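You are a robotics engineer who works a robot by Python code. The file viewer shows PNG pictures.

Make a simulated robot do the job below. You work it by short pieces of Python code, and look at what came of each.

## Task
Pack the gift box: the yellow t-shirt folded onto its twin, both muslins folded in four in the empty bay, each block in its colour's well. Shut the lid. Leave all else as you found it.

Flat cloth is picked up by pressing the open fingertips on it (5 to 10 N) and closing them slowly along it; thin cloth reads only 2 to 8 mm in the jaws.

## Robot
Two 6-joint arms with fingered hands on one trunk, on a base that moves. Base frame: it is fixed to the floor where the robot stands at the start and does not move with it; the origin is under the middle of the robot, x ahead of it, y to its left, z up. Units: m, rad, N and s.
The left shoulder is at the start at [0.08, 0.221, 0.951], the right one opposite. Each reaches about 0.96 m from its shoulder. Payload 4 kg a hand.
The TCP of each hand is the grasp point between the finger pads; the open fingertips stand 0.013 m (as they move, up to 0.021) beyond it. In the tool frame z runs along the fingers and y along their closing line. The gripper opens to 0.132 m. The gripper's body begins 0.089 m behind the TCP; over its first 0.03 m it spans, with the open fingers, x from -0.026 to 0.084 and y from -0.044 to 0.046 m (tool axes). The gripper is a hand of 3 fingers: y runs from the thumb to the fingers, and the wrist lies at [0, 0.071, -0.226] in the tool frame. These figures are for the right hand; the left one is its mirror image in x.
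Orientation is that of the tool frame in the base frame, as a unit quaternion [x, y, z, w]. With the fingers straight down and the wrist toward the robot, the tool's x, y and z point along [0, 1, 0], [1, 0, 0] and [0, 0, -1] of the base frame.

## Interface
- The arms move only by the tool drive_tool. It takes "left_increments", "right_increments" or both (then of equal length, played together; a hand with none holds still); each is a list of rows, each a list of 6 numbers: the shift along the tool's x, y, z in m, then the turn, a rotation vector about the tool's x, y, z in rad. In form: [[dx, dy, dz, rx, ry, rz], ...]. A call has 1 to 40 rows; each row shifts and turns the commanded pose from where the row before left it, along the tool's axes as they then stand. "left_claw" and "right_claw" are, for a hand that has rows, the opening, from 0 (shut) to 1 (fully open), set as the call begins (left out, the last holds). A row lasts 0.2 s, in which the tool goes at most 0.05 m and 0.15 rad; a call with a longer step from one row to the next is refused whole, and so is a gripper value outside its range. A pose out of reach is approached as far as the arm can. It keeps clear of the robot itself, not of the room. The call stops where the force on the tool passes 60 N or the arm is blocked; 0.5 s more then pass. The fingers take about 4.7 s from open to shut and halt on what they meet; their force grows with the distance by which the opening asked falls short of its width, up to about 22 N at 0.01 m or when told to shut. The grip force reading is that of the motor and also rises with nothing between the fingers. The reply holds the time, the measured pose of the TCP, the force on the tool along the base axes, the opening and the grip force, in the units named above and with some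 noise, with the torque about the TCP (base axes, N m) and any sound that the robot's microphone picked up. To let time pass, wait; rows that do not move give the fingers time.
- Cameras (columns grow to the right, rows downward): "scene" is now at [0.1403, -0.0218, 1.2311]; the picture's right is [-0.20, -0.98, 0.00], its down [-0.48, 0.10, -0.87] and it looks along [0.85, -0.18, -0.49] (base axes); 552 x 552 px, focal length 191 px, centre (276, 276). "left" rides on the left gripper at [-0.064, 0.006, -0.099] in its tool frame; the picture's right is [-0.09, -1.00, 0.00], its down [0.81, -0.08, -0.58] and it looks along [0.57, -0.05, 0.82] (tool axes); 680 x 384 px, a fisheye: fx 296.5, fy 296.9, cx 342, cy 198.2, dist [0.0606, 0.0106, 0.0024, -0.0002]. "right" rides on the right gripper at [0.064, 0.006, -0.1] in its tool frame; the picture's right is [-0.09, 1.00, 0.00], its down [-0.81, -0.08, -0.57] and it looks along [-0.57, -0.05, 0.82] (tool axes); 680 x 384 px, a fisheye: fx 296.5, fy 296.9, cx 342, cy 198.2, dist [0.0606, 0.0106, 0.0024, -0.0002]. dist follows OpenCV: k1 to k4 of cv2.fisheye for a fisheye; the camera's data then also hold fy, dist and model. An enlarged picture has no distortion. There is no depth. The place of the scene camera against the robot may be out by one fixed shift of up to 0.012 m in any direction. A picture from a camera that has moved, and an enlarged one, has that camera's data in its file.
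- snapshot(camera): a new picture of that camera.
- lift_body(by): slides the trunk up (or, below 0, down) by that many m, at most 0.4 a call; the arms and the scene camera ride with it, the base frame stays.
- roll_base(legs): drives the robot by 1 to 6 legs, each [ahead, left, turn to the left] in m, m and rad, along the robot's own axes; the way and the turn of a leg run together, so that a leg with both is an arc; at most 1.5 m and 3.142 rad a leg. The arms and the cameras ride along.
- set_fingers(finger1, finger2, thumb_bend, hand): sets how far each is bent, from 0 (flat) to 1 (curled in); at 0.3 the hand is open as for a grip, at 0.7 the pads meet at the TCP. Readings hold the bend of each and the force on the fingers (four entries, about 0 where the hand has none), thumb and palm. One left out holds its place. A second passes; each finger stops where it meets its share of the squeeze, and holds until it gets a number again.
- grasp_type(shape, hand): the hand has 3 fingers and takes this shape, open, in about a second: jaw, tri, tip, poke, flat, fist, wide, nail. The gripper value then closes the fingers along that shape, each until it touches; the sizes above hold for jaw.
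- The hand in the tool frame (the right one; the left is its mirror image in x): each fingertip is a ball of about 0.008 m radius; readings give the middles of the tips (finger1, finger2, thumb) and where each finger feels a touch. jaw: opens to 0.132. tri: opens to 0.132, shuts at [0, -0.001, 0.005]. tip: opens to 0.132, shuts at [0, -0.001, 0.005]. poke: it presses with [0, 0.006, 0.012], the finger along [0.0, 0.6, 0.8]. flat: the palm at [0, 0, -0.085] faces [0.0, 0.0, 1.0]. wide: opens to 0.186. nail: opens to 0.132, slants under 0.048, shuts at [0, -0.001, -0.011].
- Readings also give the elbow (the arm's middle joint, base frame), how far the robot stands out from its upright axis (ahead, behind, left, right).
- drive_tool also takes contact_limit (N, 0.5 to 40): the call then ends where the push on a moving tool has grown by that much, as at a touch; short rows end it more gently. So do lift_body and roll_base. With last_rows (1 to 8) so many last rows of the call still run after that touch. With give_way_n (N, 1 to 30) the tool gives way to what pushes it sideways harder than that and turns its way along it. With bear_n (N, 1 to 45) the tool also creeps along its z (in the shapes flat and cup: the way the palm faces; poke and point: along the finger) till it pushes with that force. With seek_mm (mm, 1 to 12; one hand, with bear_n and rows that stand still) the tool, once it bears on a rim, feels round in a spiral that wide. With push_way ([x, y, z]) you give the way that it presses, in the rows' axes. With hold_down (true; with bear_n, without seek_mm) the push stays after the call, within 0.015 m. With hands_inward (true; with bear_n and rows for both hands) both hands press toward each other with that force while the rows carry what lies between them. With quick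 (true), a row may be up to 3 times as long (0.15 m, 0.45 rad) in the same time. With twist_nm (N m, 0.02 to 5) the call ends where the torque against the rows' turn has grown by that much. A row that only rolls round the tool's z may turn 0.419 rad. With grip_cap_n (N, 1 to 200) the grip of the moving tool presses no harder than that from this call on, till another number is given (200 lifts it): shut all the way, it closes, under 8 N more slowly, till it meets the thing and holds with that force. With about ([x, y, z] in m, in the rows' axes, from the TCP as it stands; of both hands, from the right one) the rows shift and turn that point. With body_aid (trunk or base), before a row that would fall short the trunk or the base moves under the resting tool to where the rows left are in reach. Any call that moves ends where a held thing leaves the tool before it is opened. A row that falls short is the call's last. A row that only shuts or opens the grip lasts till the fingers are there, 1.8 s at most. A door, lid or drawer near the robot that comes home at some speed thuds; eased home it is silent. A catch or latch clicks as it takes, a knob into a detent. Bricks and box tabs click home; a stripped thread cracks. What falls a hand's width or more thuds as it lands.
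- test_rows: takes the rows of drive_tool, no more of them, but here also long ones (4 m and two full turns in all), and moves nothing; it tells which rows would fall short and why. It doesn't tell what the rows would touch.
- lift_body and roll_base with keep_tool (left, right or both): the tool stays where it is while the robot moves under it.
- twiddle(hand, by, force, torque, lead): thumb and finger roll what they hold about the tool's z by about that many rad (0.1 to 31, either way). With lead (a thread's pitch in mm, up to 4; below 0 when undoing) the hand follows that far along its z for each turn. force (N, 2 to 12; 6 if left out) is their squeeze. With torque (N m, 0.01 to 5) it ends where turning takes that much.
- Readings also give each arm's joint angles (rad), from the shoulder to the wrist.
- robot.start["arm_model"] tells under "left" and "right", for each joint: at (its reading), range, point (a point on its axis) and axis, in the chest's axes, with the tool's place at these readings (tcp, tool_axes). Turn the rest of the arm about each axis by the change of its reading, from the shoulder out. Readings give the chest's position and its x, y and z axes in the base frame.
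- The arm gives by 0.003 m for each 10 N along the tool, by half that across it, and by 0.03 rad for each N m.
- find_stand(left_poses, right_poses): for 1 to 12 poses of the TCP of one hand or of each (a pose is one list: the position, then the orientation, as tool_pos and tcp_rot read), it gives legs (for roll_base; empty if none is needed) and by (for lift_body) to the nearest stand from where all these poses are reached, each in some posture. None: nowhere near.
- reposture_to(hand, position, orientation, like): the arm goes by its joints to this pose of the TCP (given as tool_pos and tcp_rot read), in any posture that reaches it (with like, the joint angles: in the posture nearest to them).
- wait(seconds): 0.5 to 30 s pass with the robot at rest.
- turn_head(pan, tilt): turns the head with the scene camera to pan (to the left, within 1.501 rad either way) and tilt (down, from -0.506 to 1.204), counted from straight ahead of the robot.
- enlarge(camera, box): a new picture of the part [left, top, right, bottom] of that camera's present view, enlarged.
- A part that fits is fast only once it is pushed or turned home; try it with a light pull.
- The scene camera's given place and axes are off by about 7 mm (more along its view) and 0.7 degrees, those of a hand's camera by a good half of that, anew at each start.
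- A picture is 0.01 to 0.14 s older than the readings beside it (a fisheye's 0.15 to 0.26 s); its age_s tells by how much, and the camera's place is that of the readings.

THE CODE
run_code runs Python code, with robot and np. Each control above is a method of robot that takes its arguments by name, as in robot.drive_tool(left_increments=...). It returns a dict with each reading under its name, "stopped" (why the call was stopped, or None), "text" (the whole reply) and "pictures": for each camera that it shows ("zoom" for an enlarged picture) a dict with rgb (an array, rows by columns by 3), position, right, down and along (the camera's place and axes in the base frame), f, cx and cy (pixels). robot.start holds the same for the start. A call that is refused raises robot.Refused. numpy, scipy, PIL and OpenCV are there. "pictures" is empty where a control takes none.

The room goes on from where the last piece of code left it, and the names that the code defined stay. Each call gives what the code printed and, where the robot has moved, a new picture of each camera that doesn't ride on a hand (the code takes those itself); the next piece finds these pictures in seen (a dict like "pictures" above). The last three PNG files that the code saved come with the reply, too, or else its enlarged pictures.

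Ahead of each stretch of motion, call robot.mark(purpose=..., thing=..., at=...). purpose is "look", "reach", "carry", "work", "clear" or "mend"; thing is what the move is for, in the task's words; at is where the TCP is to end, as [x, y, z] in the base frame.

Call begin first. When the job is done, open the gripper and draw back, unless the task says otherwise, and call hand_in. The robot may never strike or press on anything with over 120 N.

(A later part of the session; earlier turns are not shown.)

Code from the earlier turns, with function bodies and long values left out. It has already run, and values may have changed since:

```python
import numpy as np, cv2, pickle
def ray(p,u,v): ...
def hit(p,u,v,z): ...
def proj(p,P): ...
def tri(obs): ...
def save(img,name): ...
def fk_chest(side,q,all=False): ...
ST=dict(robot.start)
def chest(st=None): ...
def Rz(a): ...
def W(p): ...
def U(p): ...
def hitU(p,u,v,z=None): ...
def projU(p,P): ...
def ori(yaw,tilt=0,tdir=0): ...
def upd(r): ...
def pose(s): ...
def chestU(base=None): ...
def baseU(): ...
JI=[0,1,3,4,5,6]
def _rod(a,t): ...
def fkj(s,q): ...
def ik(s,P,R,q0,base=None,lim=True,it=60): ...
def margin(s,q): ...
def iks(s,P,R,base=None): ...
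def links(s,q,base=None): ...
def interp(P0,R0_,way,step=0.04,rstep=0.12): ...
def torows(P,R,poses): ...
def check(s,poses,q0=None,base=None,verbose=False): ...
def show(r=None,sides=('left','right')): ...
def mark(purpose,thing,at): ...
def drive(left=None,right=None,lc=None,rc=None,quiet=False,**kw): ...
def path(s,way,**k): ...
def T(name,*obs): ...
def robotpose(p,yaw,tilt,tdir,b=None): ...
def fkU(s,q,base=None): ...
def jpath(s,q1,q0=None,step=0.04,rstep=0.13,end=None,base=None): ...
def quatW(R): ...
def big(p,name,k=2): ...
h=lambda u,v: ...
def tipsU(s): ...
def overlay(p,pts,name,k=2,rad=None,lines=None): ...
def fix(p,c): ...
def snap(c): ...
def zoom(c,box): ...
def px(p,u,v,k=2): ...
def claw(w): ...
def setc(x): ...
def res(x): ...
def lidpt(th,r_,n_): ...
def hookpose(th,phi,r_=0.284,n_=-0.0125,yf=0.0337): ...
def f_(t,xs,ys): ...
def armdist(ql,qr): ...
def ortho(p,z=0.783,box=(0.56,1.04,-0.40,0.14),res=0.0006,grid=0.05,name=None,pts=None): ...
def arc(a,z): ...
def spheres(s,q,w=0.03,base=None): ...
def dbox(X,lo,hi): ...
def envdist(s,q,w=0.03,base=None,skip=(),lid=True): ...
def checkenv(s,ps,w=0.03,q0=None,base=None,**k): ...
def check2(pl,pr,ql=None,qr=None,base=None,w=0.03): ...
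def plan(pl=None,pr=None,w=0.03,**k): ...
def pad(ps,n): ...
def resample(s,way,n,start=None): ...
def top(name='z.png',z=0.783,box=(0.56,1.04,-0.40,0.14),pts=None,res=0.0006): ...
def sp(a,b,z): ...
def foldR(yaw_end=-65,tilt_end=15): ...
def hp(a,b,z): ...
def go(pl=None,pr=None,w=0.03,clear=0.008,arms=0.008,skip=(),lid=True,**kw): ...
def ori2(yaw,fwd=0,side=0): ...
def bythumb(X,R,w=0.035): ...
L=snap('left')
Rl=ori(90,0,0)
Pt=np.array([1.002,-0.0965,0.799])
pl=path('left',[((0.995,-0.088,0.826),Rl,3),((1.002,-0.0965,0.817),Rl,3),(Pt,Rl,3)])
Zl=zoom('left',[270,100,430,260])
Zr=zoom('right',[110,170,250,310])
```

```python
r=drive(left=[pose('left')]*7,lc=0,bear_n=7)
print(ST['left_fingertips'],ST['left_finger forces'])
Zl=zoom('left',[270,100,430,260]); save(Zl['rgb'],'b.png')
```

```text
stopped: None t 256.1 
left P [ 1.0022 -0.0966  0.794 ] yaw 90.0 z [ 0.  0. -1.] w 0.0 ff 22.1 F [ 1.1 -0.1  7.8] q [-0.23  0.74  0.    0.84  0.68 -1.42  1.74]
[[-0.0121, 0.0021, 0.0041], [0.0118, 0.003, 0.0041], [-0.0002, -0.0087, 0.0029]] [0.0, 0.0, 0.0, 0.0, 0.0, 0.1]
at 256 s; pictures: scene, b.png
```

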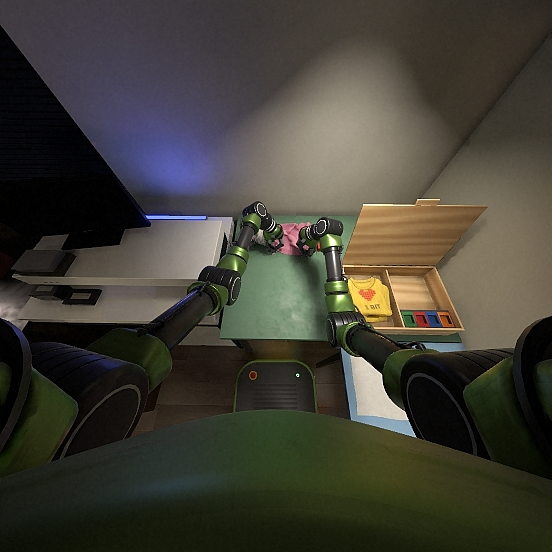

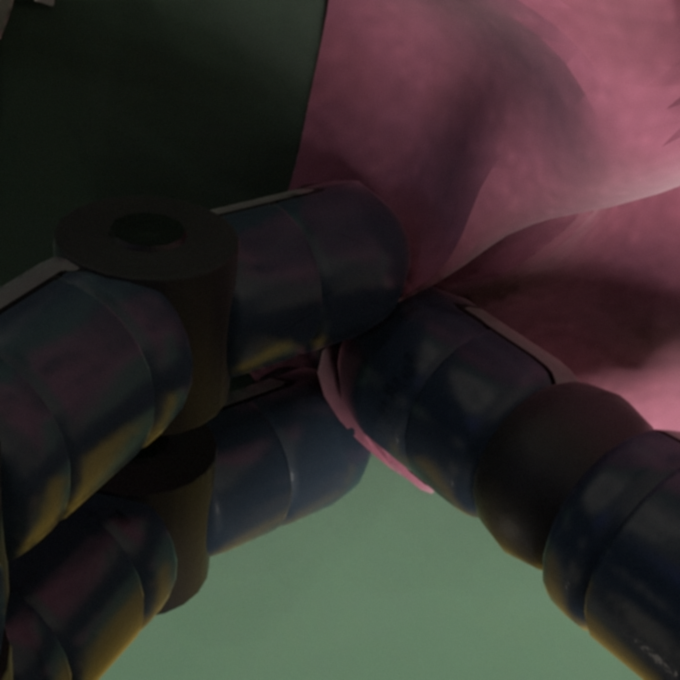

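```python
b0=baseU(); print(b0)
ql=np.array(ST['left_joint angles']); qr=np.array(ST['right_joint angles'])
for cz in (1.313,1.38,1.45,1.52):
    b=(b0[0],b0[1],b0[2],cz); print('chest',cz)
    for (u,z) in ((0.9,0.95),(0.80,1.04),(0.74,1.04),(0.88,0.92),(0.78,0.80),(0.72,0.80)):
        o=[]
        for s,v,yaw,q0 in(('left',-0.05,90,ql),('right',-0.25,-120,qr)):
            q,e=ik(s,np.array([u,v,z]),ori(yaw,0,0),q0,b); o.append('%s e%.3f m%.2f %s'%(s[0],e,margin(s,q),q.round(2)[JI]))
        print('  ',u,z,*o)
```

```text
(np.float64(0.31774204306880743), np.float64(-0.11084590234402052), np.float64(0.43001095500736375), np.float64(1.3129))
chest 1.313
   0.9 0.95 l e0.000 m0.07 [-0.18  0.51  1.69  0.75 -1.94  2.12] r e0.000 m0.20 [-0.03  0.4   1.87  0.59 -1.8   2.42]
   0.8 1.04 l e0.069 m0.00 [-0.22  0.47  2.11  0.88 -2.01  2.46] r e0.041 m0.00 [-0.04  0.39  2.27  0.68 -2.01  2.67]
   0.74 1.04 l e0.089 m0.00 [-0.25  0.38  2.31  0.92 -2.01  2.57] r e0.069 m0.00 [-0.05  0.29  2.46  0.72 -2.01  2.75]
   0.88 0.92 l e0.000 m0.10 [-0.19  0.42  1.73  0.73 -1.9   2.09] r e0.000 m0.25 [-0.04  0.32  1.9   0.58 -1.76  2.39]
   0.78 0.8 l e0.000 m0.31 [-0.24  0.07  1.86  0.68 -1.7   1.97] r e0.000 m0.49 [-0.05 -0.06  2.    0.57 -1.52  2.25]
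   0.72 0.8 l e0.000 m0.32 [-0.28 -0.09  2.03  0.67 -1.69  2.01] r e0.000 m0.41 [-0.06 -0.22  2.15  0.56 -1.51  2.25]
chest 1.38
   0.9 0.95 l e0.000 m0.19 [-0.18  0.43  1.6   0.71 -1.82  2.01] r e0.000 m0.35 [-0.03  0.32  1.78  0.58 -1.66  2.32]
   0.8 1.04 l e0.021 m0.00 [-0.22  0.33  2.07  0.79 -2.01  2.3 ] r e0.000 m0.05 [-0.05  0.23  2.22  0.62 -1.95  2.54]
   0.74 1.04 l e0.033 m0.00 [-0.26  0.21  2.26  0.8  -2.01  2.37] r e0.000 m0.01 [-0.06  0.1   2.41  0.63 -1.99  2.57]
   0.88 0.92 l e0.000 m0.23 [-0.19  0.35  1.63  0.7  -1.77  1.98] r e0.000 m0.40 [-0.04  0.24  1.8   0.57 -1.61  2.29]
   0.78 0.8 l e0.000 m0.46 [-0.24  0.04  1.69  0.68 -1.55  1.85] r e0.000 m0.65 [-0.05 -0.09  1.83  0.58 -1.35  2.14]
   0.72 0.8 l e0.000 m0.47 [-0.28 -0.12  1.86  0.67 -1.54  1.89] r e0.000 m0.59 [-0.06 -0.25  1.98  0.58 -1.34  2.14]
chest 1.45
   0.9 0.95 l e0.000 m0.33 [-0.18  0.38  1.47  0.69 -1.68  1.89] r e0.000 m0.51 [-0.03  0.26  1.65  0.58 -1.5   2.22]
   0.8 1.04 l e0.000 m0.09 [-0.23  0.22  1.99  0.73 -1.92  2.15] r e0.000 m0.23 [-0.05  0.1   2.14  0.58 -1.78  2.41]
   0.74 1.04 l e0.000 m0.07 [-0.26  0.08  2.17  0.73 -1.94  2.21] r e0.000 m0.21 [-0.06 -0.04  2.31  0.58 -1.79  2.43]
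   0.88 0.92 l e0.000 m0.38 [-0.19  0.31  1.48  0.69 -1.63  1.85] r e0.000 m0.56 [-0.04  0.19  1.65  0.58 -1.44  2.18]
   0.78 0.8 l e0.000 m0.62 [-0.24  0.05  1.48  0.69 -1.39  1.72] r e0.000 m0.82 [-0.05 -0.08  1.62  0.62 -1.19  2.02]
   0.72 0.8 l e0.000 m0.63 [-0.28 -0.11  1.65  0.68 -1.38  1.76] r e0.000 m0.80 [-0.06 -0.24  1.77  0.62 -1.17  2.02]
chest 1.52
   0.9 0.95 l e0.000 m0.48 [-0.18  0.37  1.29  0.69 -1.52  1.76] r e0.000 m0.67 [-0.03  0.23  1.48  0.59 -1.34  2.11]
   0.8 1.04 l e0.000 m0.24 [-0.23  0.14  1.87  0.7  -1.77  2.02] r e0.000 m0.41 [-0.05  0.02  2.01  0.57 -1.6   2.29]
   0.74 1.04 l e0.000 m0.23 [-0.26 -0.01  2.04  0.69 -1.77  2.06] r e0.000 m0.39 [-0.06 -0.14  2.18  0.56 -1.6   2.31]
   0.88 0.92 l e0.000 m0.54 [-0.19  0.31  1.28  0.69 -1.47  1.73] r e0.000 m0.73 [-0.04  0.18  1.46  0.6  -1.28  2.07]
   0.78 0.8 l e0.000 m0.78 [-0.24  0.1   1.2   0.73 -1.22  1.57] r e0.000 m0.99 [-0.05 -0.04  1.36  0.68 -1.02  1.87]
   0.72 0.8 l e0.000 m0.79 [-0.28 -0.06  1.39  0.72 -1.22  1.62] r e0.000 m0.96 [-0.06 -0.19  1.52  0.68 -1.01  1.88]
at 256 s; pictures: none, as the robot has not moved
```

```python
mark('work','pink muslin',(0.86,-0.15,1.04))
Rr_=ori(-120,0,0)
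pl=resample('left',[((0.99,-0.092,0.825),ori(90)),((0.86,-0.068,0.86),ori(90))],7)
pr=resample('right',[((0.958,-0.243,0.828),pose('right')[1]),((0.86,-0.232,0.86),Rr_)],7)
plan(pl,pr,w=0.0)
qL=check('left',pl)['q']; qR=check('right',pr)['q']
for dz in (0.05,0.1,0.15,0.19):
    b=(b0[0],b0[1],b0[2],b0[3]+dz); print(envdist('right',qR,0,b),envdist('left',qL,0,b))
r=go(pl,pr,w=0.0)
print(ST['left_fingertips'],ST['right_fingertips'])
top('a.png',0.785,(0.75,1.27,-0.40,0.16))
```

```text
left n 7 err 0.0 margin 0.23 dq 0.16 q [-0.23  0.32  0.    1.7   0.69 -1.78  2.03] step 0.026 0.00 [(0.037, 'tmid', 'table', 0)]
right n 7 err 0.0 margin 0.39 dq 0.06 q [-0.08  0.2   0.    1.87  0.55 -1.62  2.34] step 0.018 0.03 [(0.021, 'wrist', 'lid', 0)]
arms (0.05, 'tknu', 'tknu', 0)
(0.067, 'wrist', 'lid') (0.122, 'fore', 'shelf')
(0.08, 'wrist', 'lid') (0.149, 'knu', 'shelf')
(0.095, 'cam', 'lid') (0.174, 'knu', 'shelf')
(0.1, 'cam', 'lid') (0.199, 'mid', 'shelf')
left n 7 err 0.0 margin 0.23 dq 0.16 [(0.037, 'tmid', 'table', 0)]
right n 7 err 0.0 margin 0.39 dq 0.06 [(0.021, 'wrist', 'lid', 0)]
arms (0.05, 'tknu', 'tknu', 0)
stopped: None t 258.9 
left P [ 0.8595 -0.0678  0.8575] yaw 90.0 z [-0.01  0.   -1.  ] w 0.0 ff 22.3 F [1.  0.8 0.1] q [-0.24  0.32  0.    1.7   0.69 -1.78  2.04]
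right P [ 0.8595 -0.2316  0.8603] yaw -120.1 z [-0.01 -0.   -1.  ] w 0.0 ff 22.3 F [-0.1 -0.3 -0.4] q [-0.08  0.2   0.    1.88  0.55 -1.63  2.35]
[[-0.0121, 0.0021, 0.0041], [0.012, 0.0031, 0.0048], [-0.0002, -0.0087, 0.0029]] [[0.0123, 0.0049, 0.0054], [-0.0116, 0.0046, 0.0056], [0.0004, -0.0074, 0.0038]]
at 259 s; pictures: scene, a.png
```

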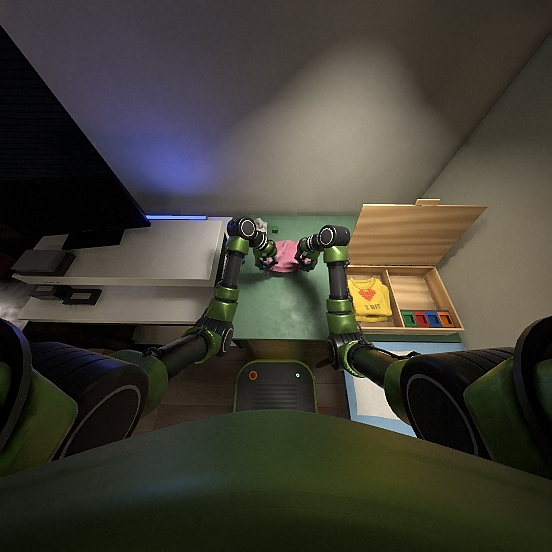

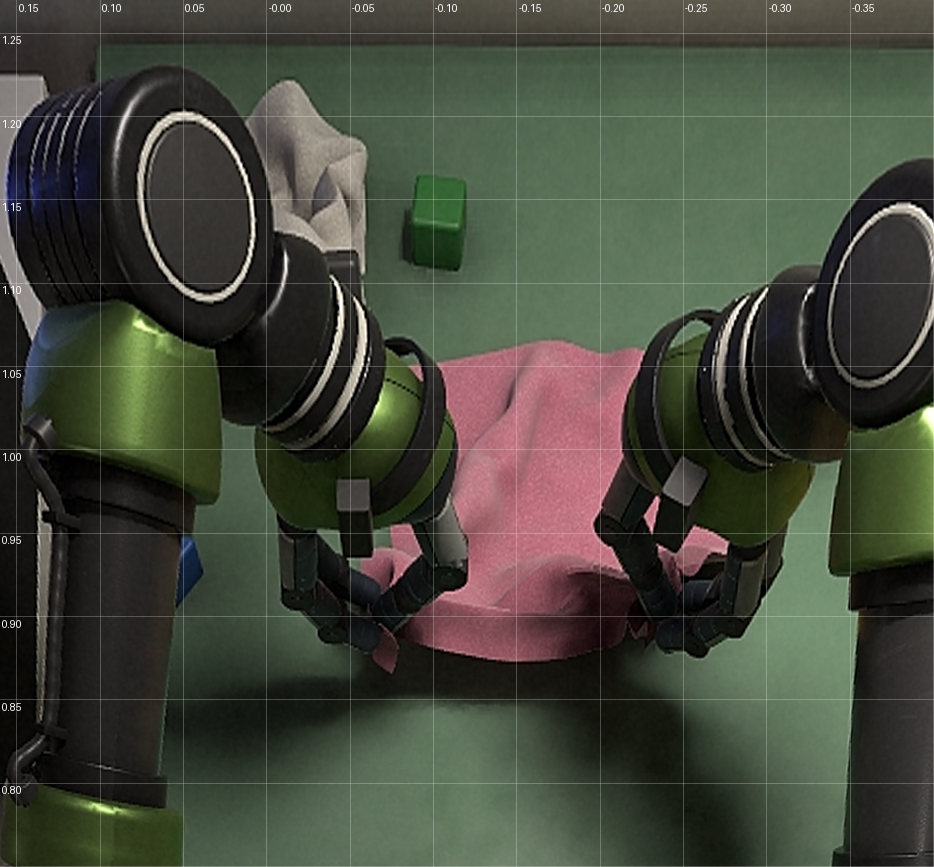

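```python
r=upd(robot.lift_body(by=0.19)); show(r); print(baseU())
S=snap('scene'); c=projU(S,[(0.86,-0.15,0.92)])[0]; Z=zoom('scene',[c[0]-50,c[1]-50,c[0]+50,c[1]+50]); save(Z['rgb'],'a.png')
L=snap('left'); big(L,'b.png'); Rr=snap('right'); big(Rr,'c.png')
```

```text
stopped: None t 261.9 
left P [ 0.86   -0.0673  1.0469] yaw 90.1 z [-0.01  0.   -1.  ] w 0.0 ff 22.2 F [0.3 0.7 0. ] q [-0.24  0.32  0.    1.71  0.69 -1.78  2.04]
right P [ 0.8605 -0.2319  1.0501] yaw -120.1 z [-0.01 -0.   -1.  ] w 0.0 ff 22.1 F [-0.3 -0.1 -0.6] q [-0.08  0.2   0.    1.88  0.56 -1.63  2.35]
(np.float64(0.3182719048742206), np.float64(-0.11064779513273239), np.float64(0.43001095500736375), np.float64(1.5024))
at 263 s; pictures: scene, a.png, b.png, c.png
```

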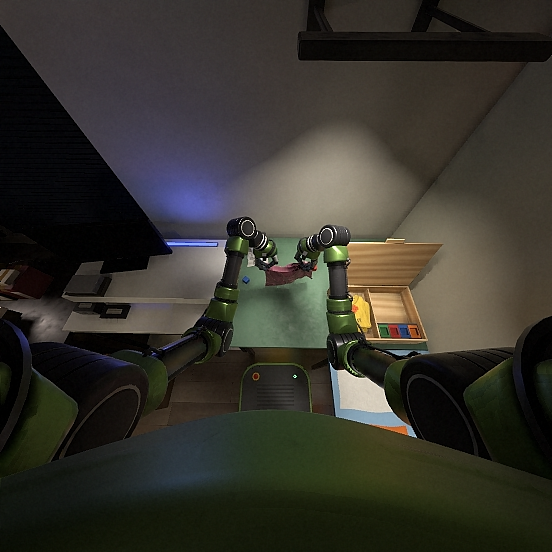

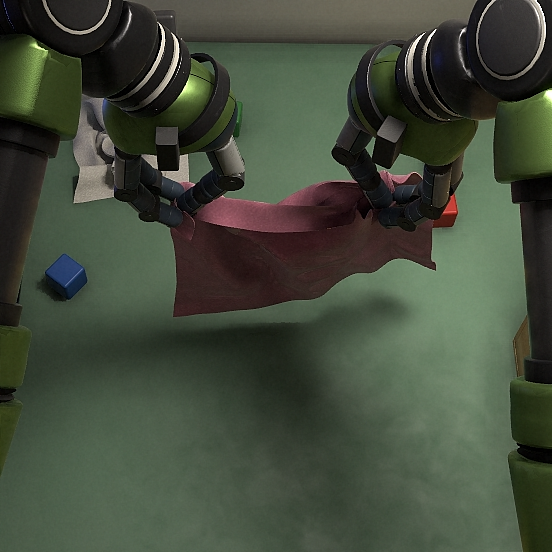

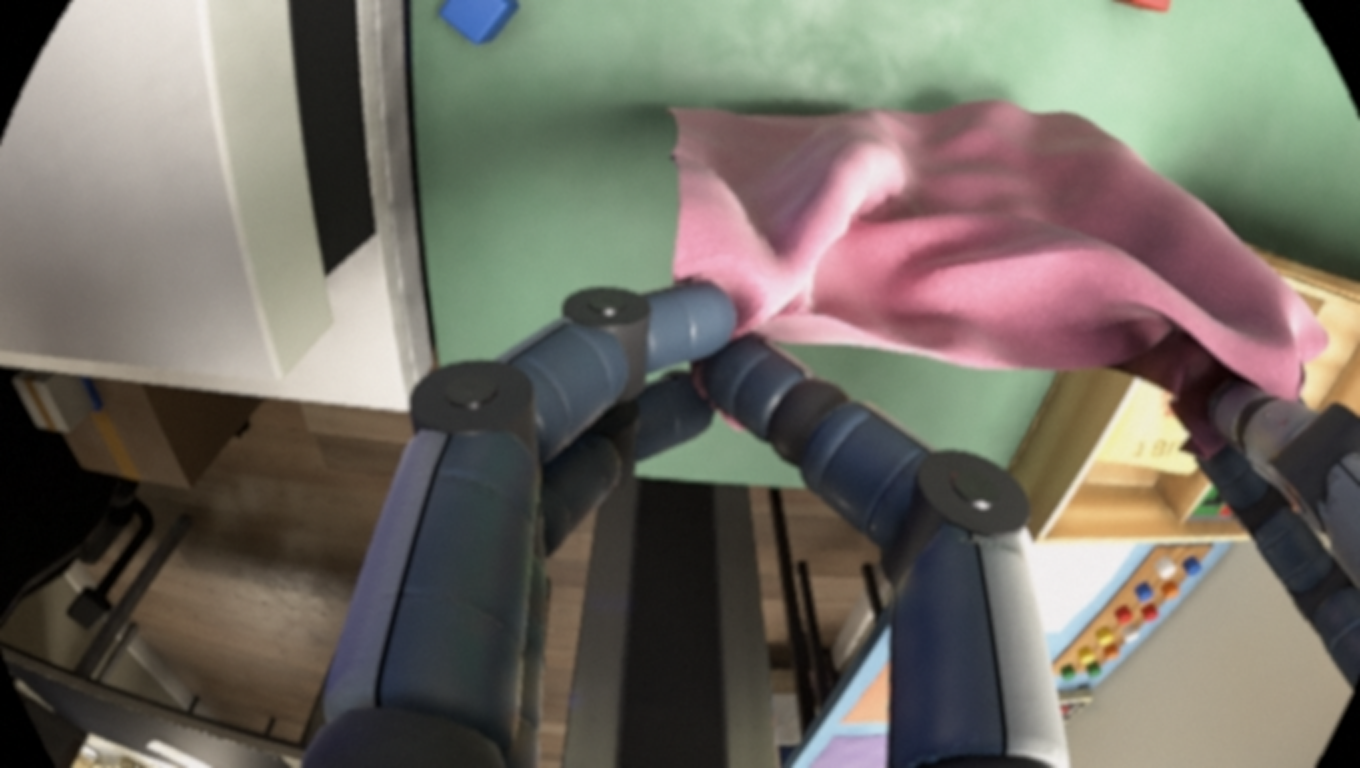

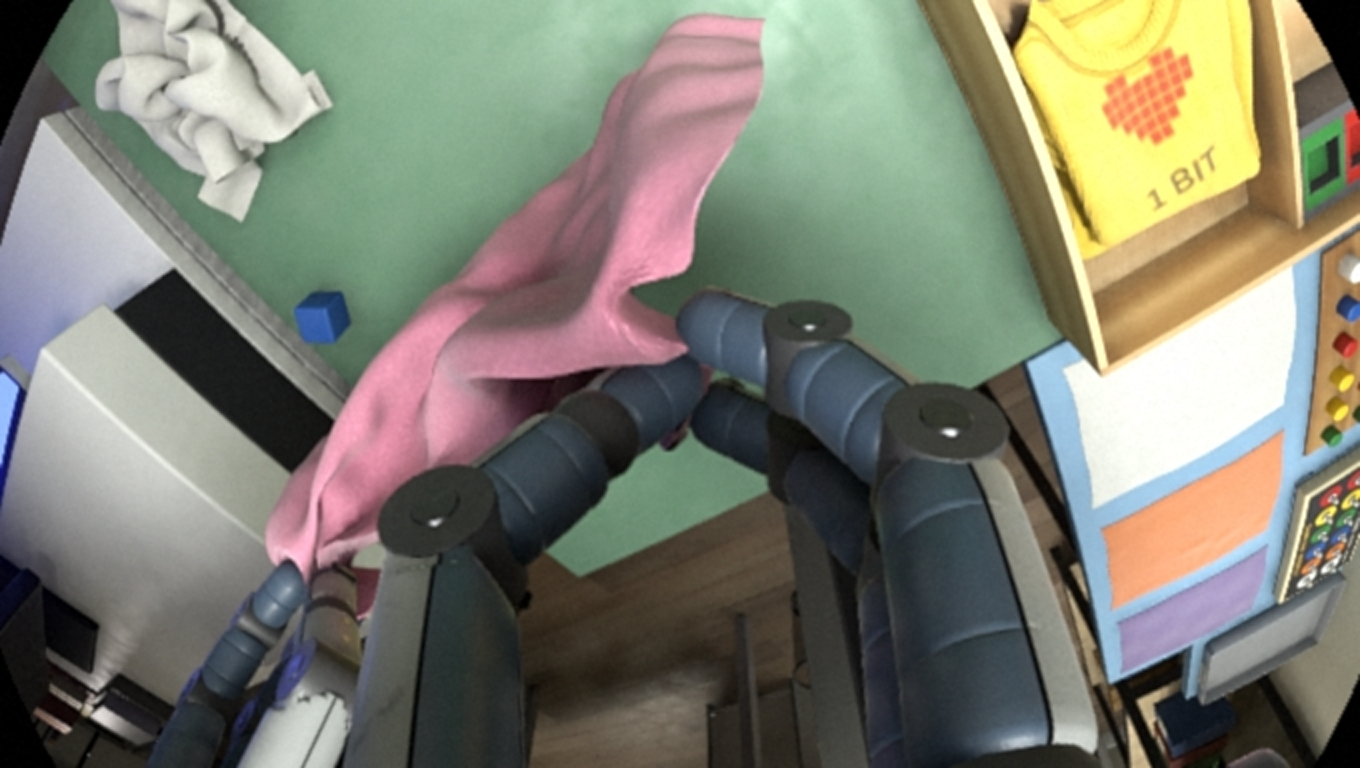

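```python
T('BL',(Z,174,317),px(L,668,108))
T('BR',(Z,436,270),px(Rr,766,19))
c=projU(S,[(0.86,-0.15,1.04)])[0]; Z2=zoom('scene',[c[0]-46,c[1]-46,c[0]+46,c[1]+46]); save(cv2.resize(Z2['rgb'],None,fx=2,fy=2,interpolation=cv2.INTER_CUBIC),'a.png')
Zl=zoom('left',[480,60,680,260]); save(Zl['rgb'],'b.png')
Zr=zoom('right',[110,100,370,360]); save(Zr['rgb'],'c.png')
```

```text
BL [ 0.8775 -0.0524  0.8037] [0.0014 0.0014]
BR [ 0.8985 -0.3013  0.8662] [0.0013 0.0013]
at 264 s; pictures: a.png, b.png, c.png
```

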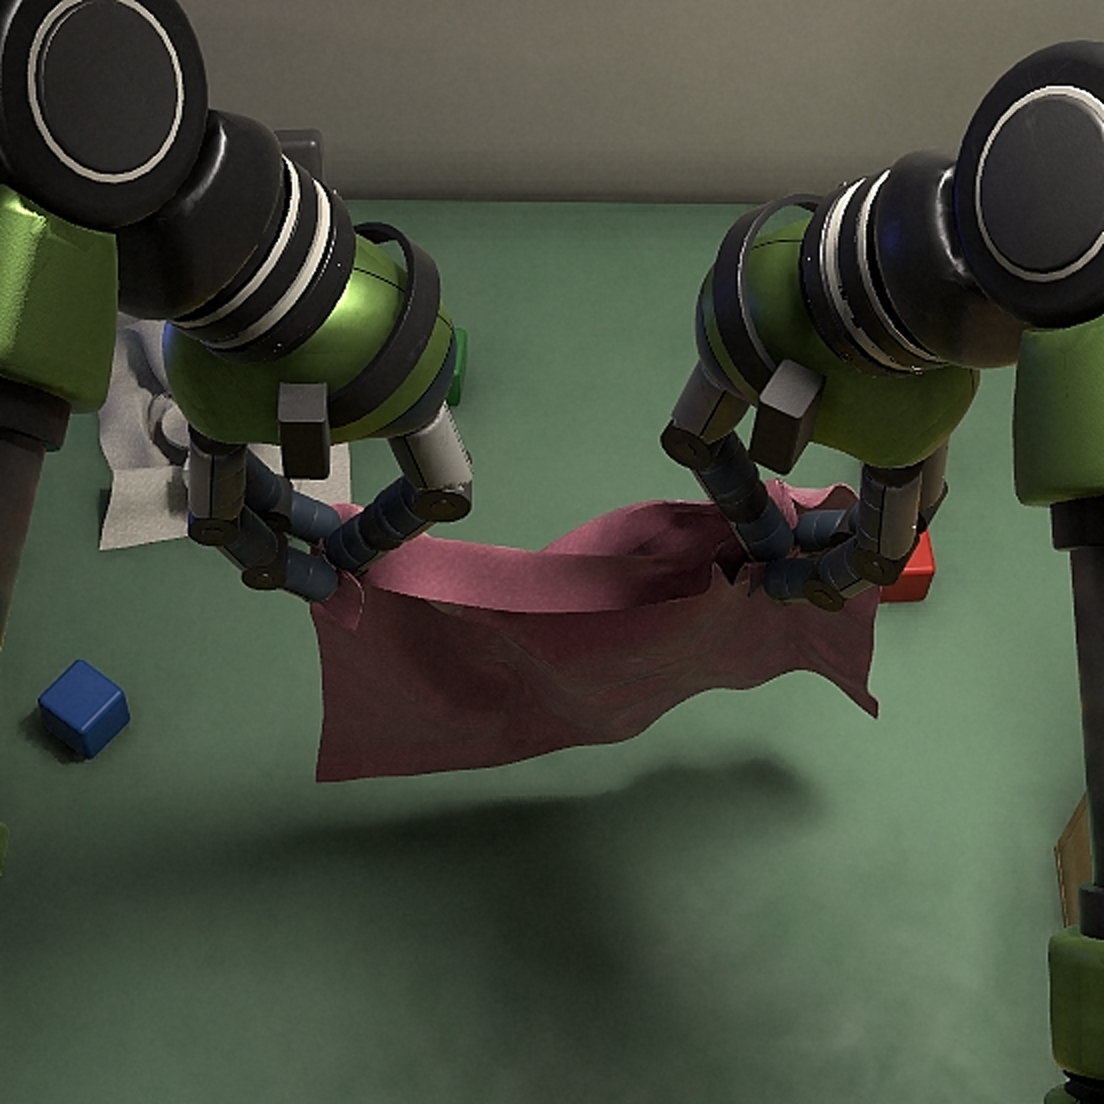

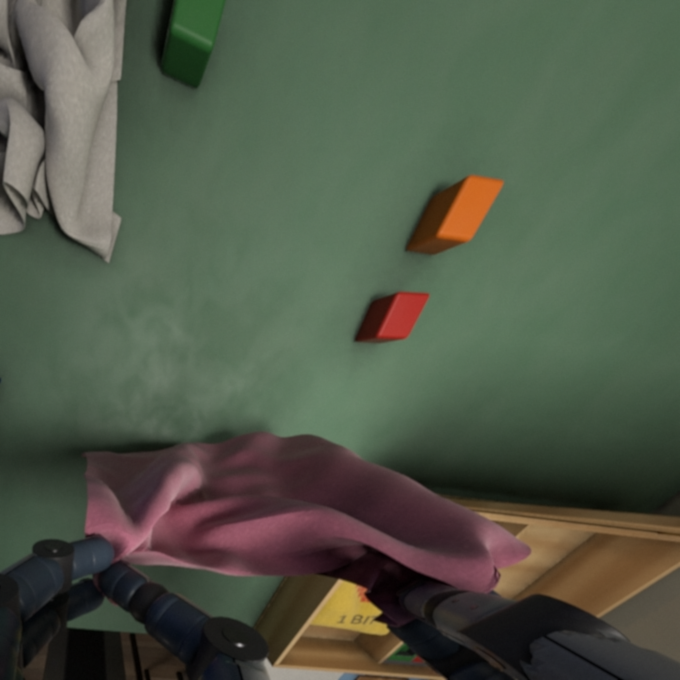

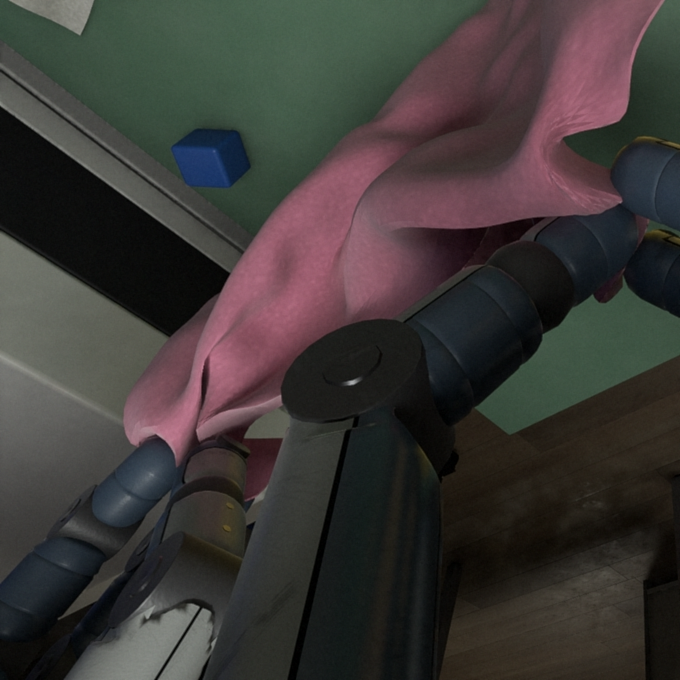

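```python
def bright(im,g=0.55): return (255*(im/255.)**g).astype(np.uint8)
c=projU(S,[(0.86,-0.22,1.04)])[0]; Z3=zoom('scene',[c[0]-20,c[1]-20,c[0]+20,c[1]+20]); save(bright(cv2.resize(Z3['rgb'],None,fx=2,fy=2,interpolation=cv2.INTER_CUBIC)),'a.png')
Zl=zoom('left',[545,125,675,255]); save(bright(Zl['rgb']),'b.png')
Zr=zoom('right',[250,90,400,240]); save(bright(Zr['rgb']),'c.png')
```

```text
at 264 s; pictures: a.png, b.png, c.png
```

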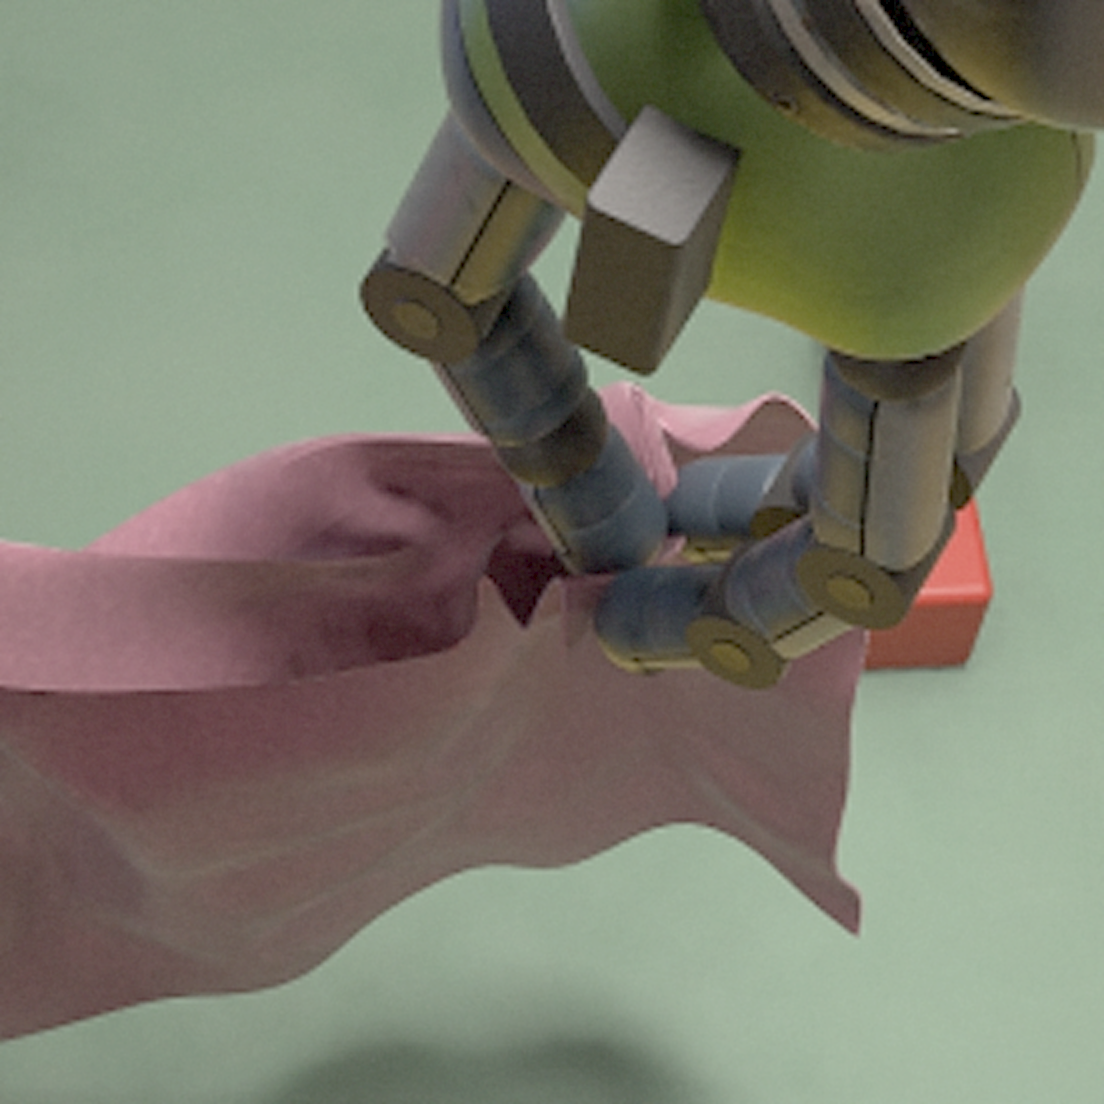

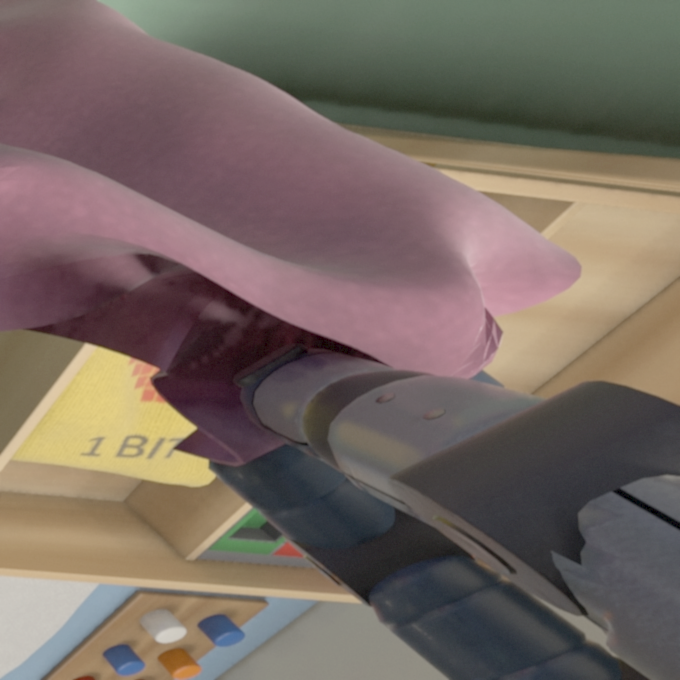

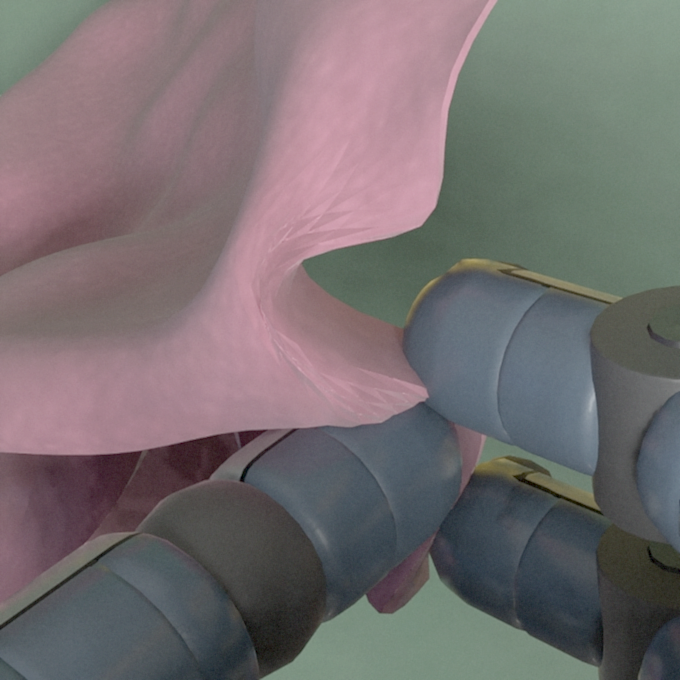

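```python
mark('work','pink muslin',(0.76,-0.14,1.05))
pl=resample('left',[((0.76,-0.045,1.05),ori(90))],4)
pr=resample('right',[((0.76,-0.24,1.05),ori(-110))],4)
r=go(pl,pr,w=0.0)
S=snap('scene'); c=projU(S,[(0.78,-0.14,0.98)])[0]; Z=zoom('scene',[c[0]-50,c[1]-50,c[0]+50,c[1]+50]); save(bright(cv2.resize(Z['rgb'],None,fx=2,fy=2,interpolation=cv2.INTER_CUBIC),0.7),'a.png')
L=snap('left'); big(L,'b.png'); Rr=snap('right'); big(Rr,'c.png')
```

```text
left n 4 err 0.0 margin 0.16 dq 0.09 [(0.184, 'mid', 'shelf', 3)]
right n 4 err 0.0 margin 0.25 dq 0.07 [(0.106, 'cam', 'lid', 0)]
arms (0.067, 'tknu', 'tknu', 0)
stopped: None t 264.9 
left P [ 0.7587 -0.0462  1.051 ] yaw 90.0 z [ 0.01 -0.   -1.  ] w 0.0 ff 21.9 F [ 1.7 -2.5  0.7] q [-0.24  0.07  0.    2.05  0.71 -1.84  2.1 ]
right P [ 0.7586 -0.2398  1.0508] yaw -109.9 z [ 0.01  0.01 -1.  ] w 0.0 ff 21.6 F [ 0.1  2.1 -0.2] q [-0.06 -0.03  0.    2.16  0.64 -1.75  2.23]
at 267 s; pictures: scene, a.png, b.png, c.png
```

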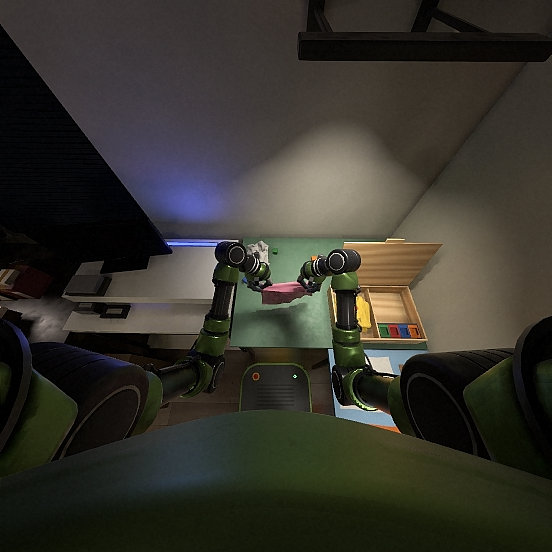

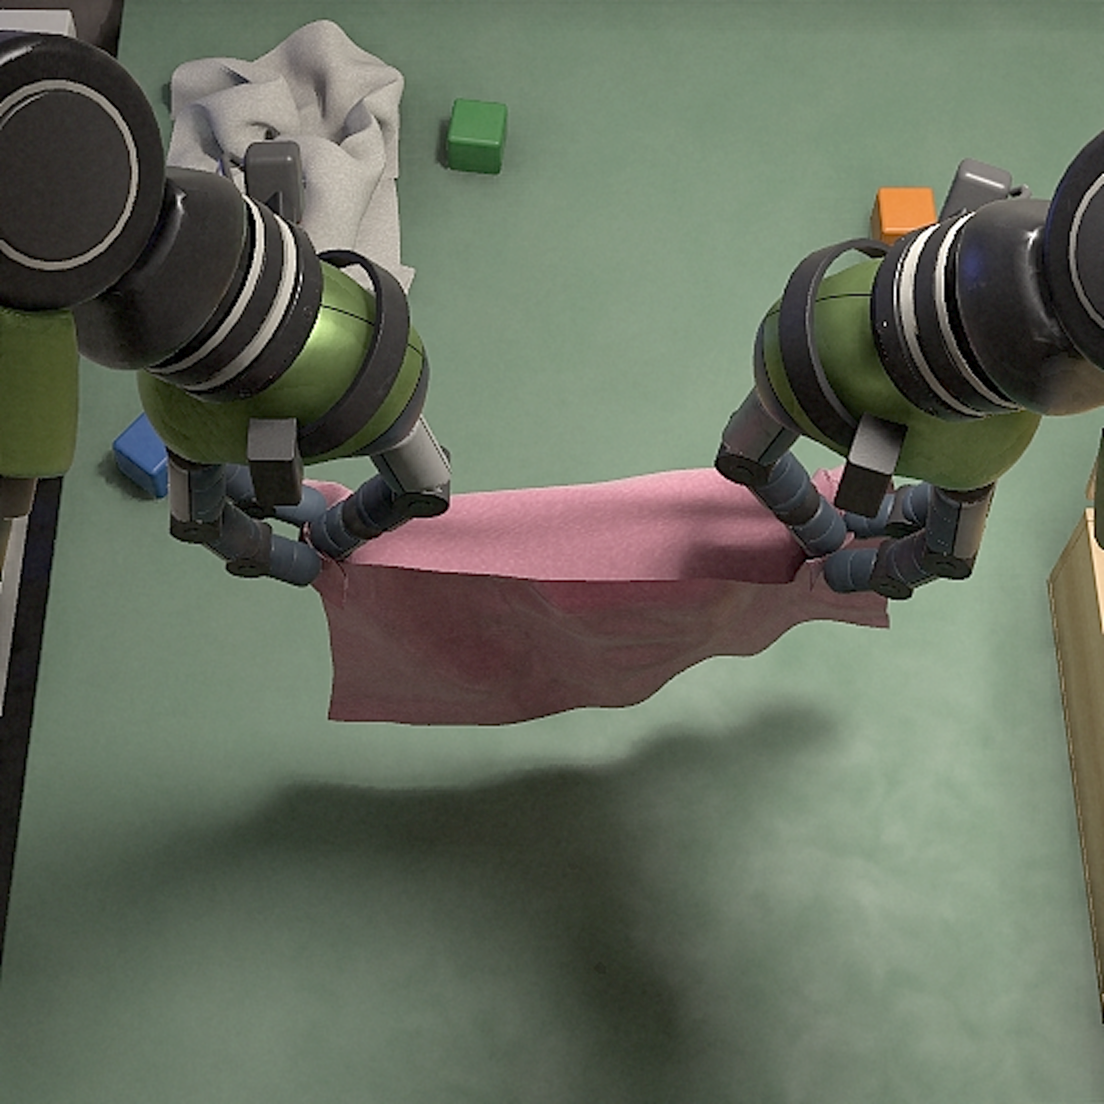

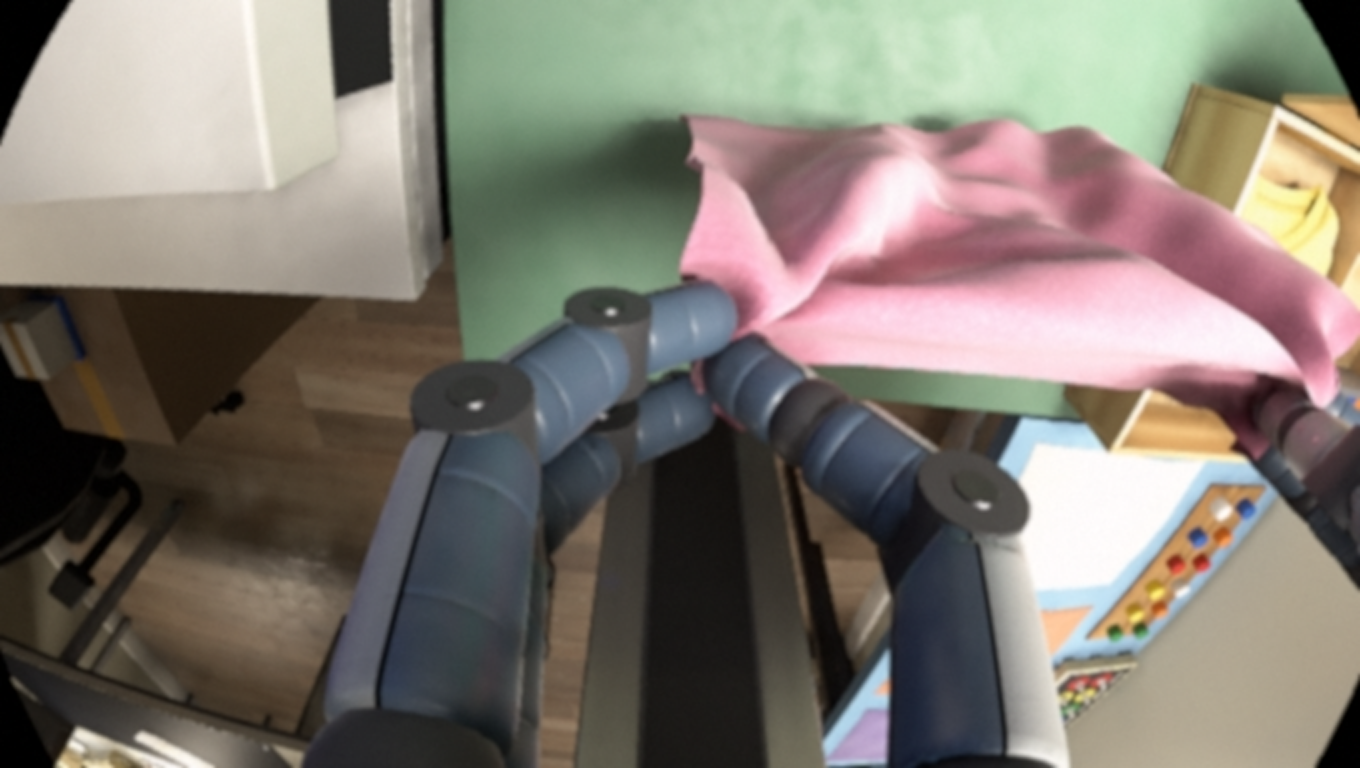

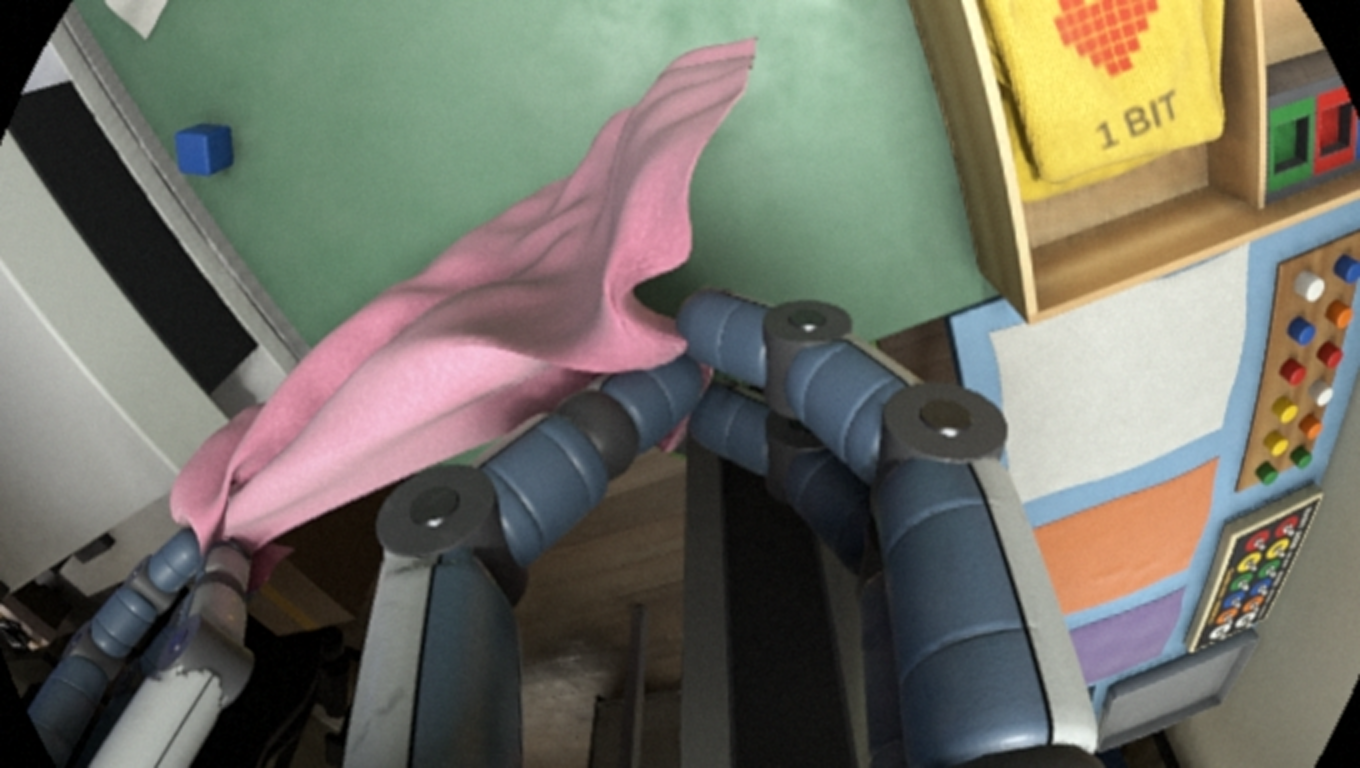

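```python
T('BL',px(Z,329,719),px(L,683,116))
T('BR',px(Z,889,628),px(Rr,757,38))
Zl=zoom('left',[300,20,680,260]); save(bright(Zl['rgb'],0.7),'b.png'); print(Zl['rgb'].shape)
Zr=zoom('right',[60,0,400,330]); save(bright(Zr['rgb'],0.7),'c.png')
c=projU(S,[(0.76,-0.235,1.04)])[0]; Z3=zoom('scene',[c[0]-20,c[1]-20,c[0]+20,c[1]+20]); save(bright(cv2.resize(Z3['rgb'],None,fx=2,fy=2,interpolation=cv2.INTER_CUBIC)),'a.png')
```

```text
BL [ 0.7759 -0.0385  0.8167] [0.0004 0.0004]
BR [ 0.8048 -0.2925  0.86  ] [0.0003 0.0003]
(680, 680, 3)
at 268 s; pictures: b.png, c.png, a.png
```

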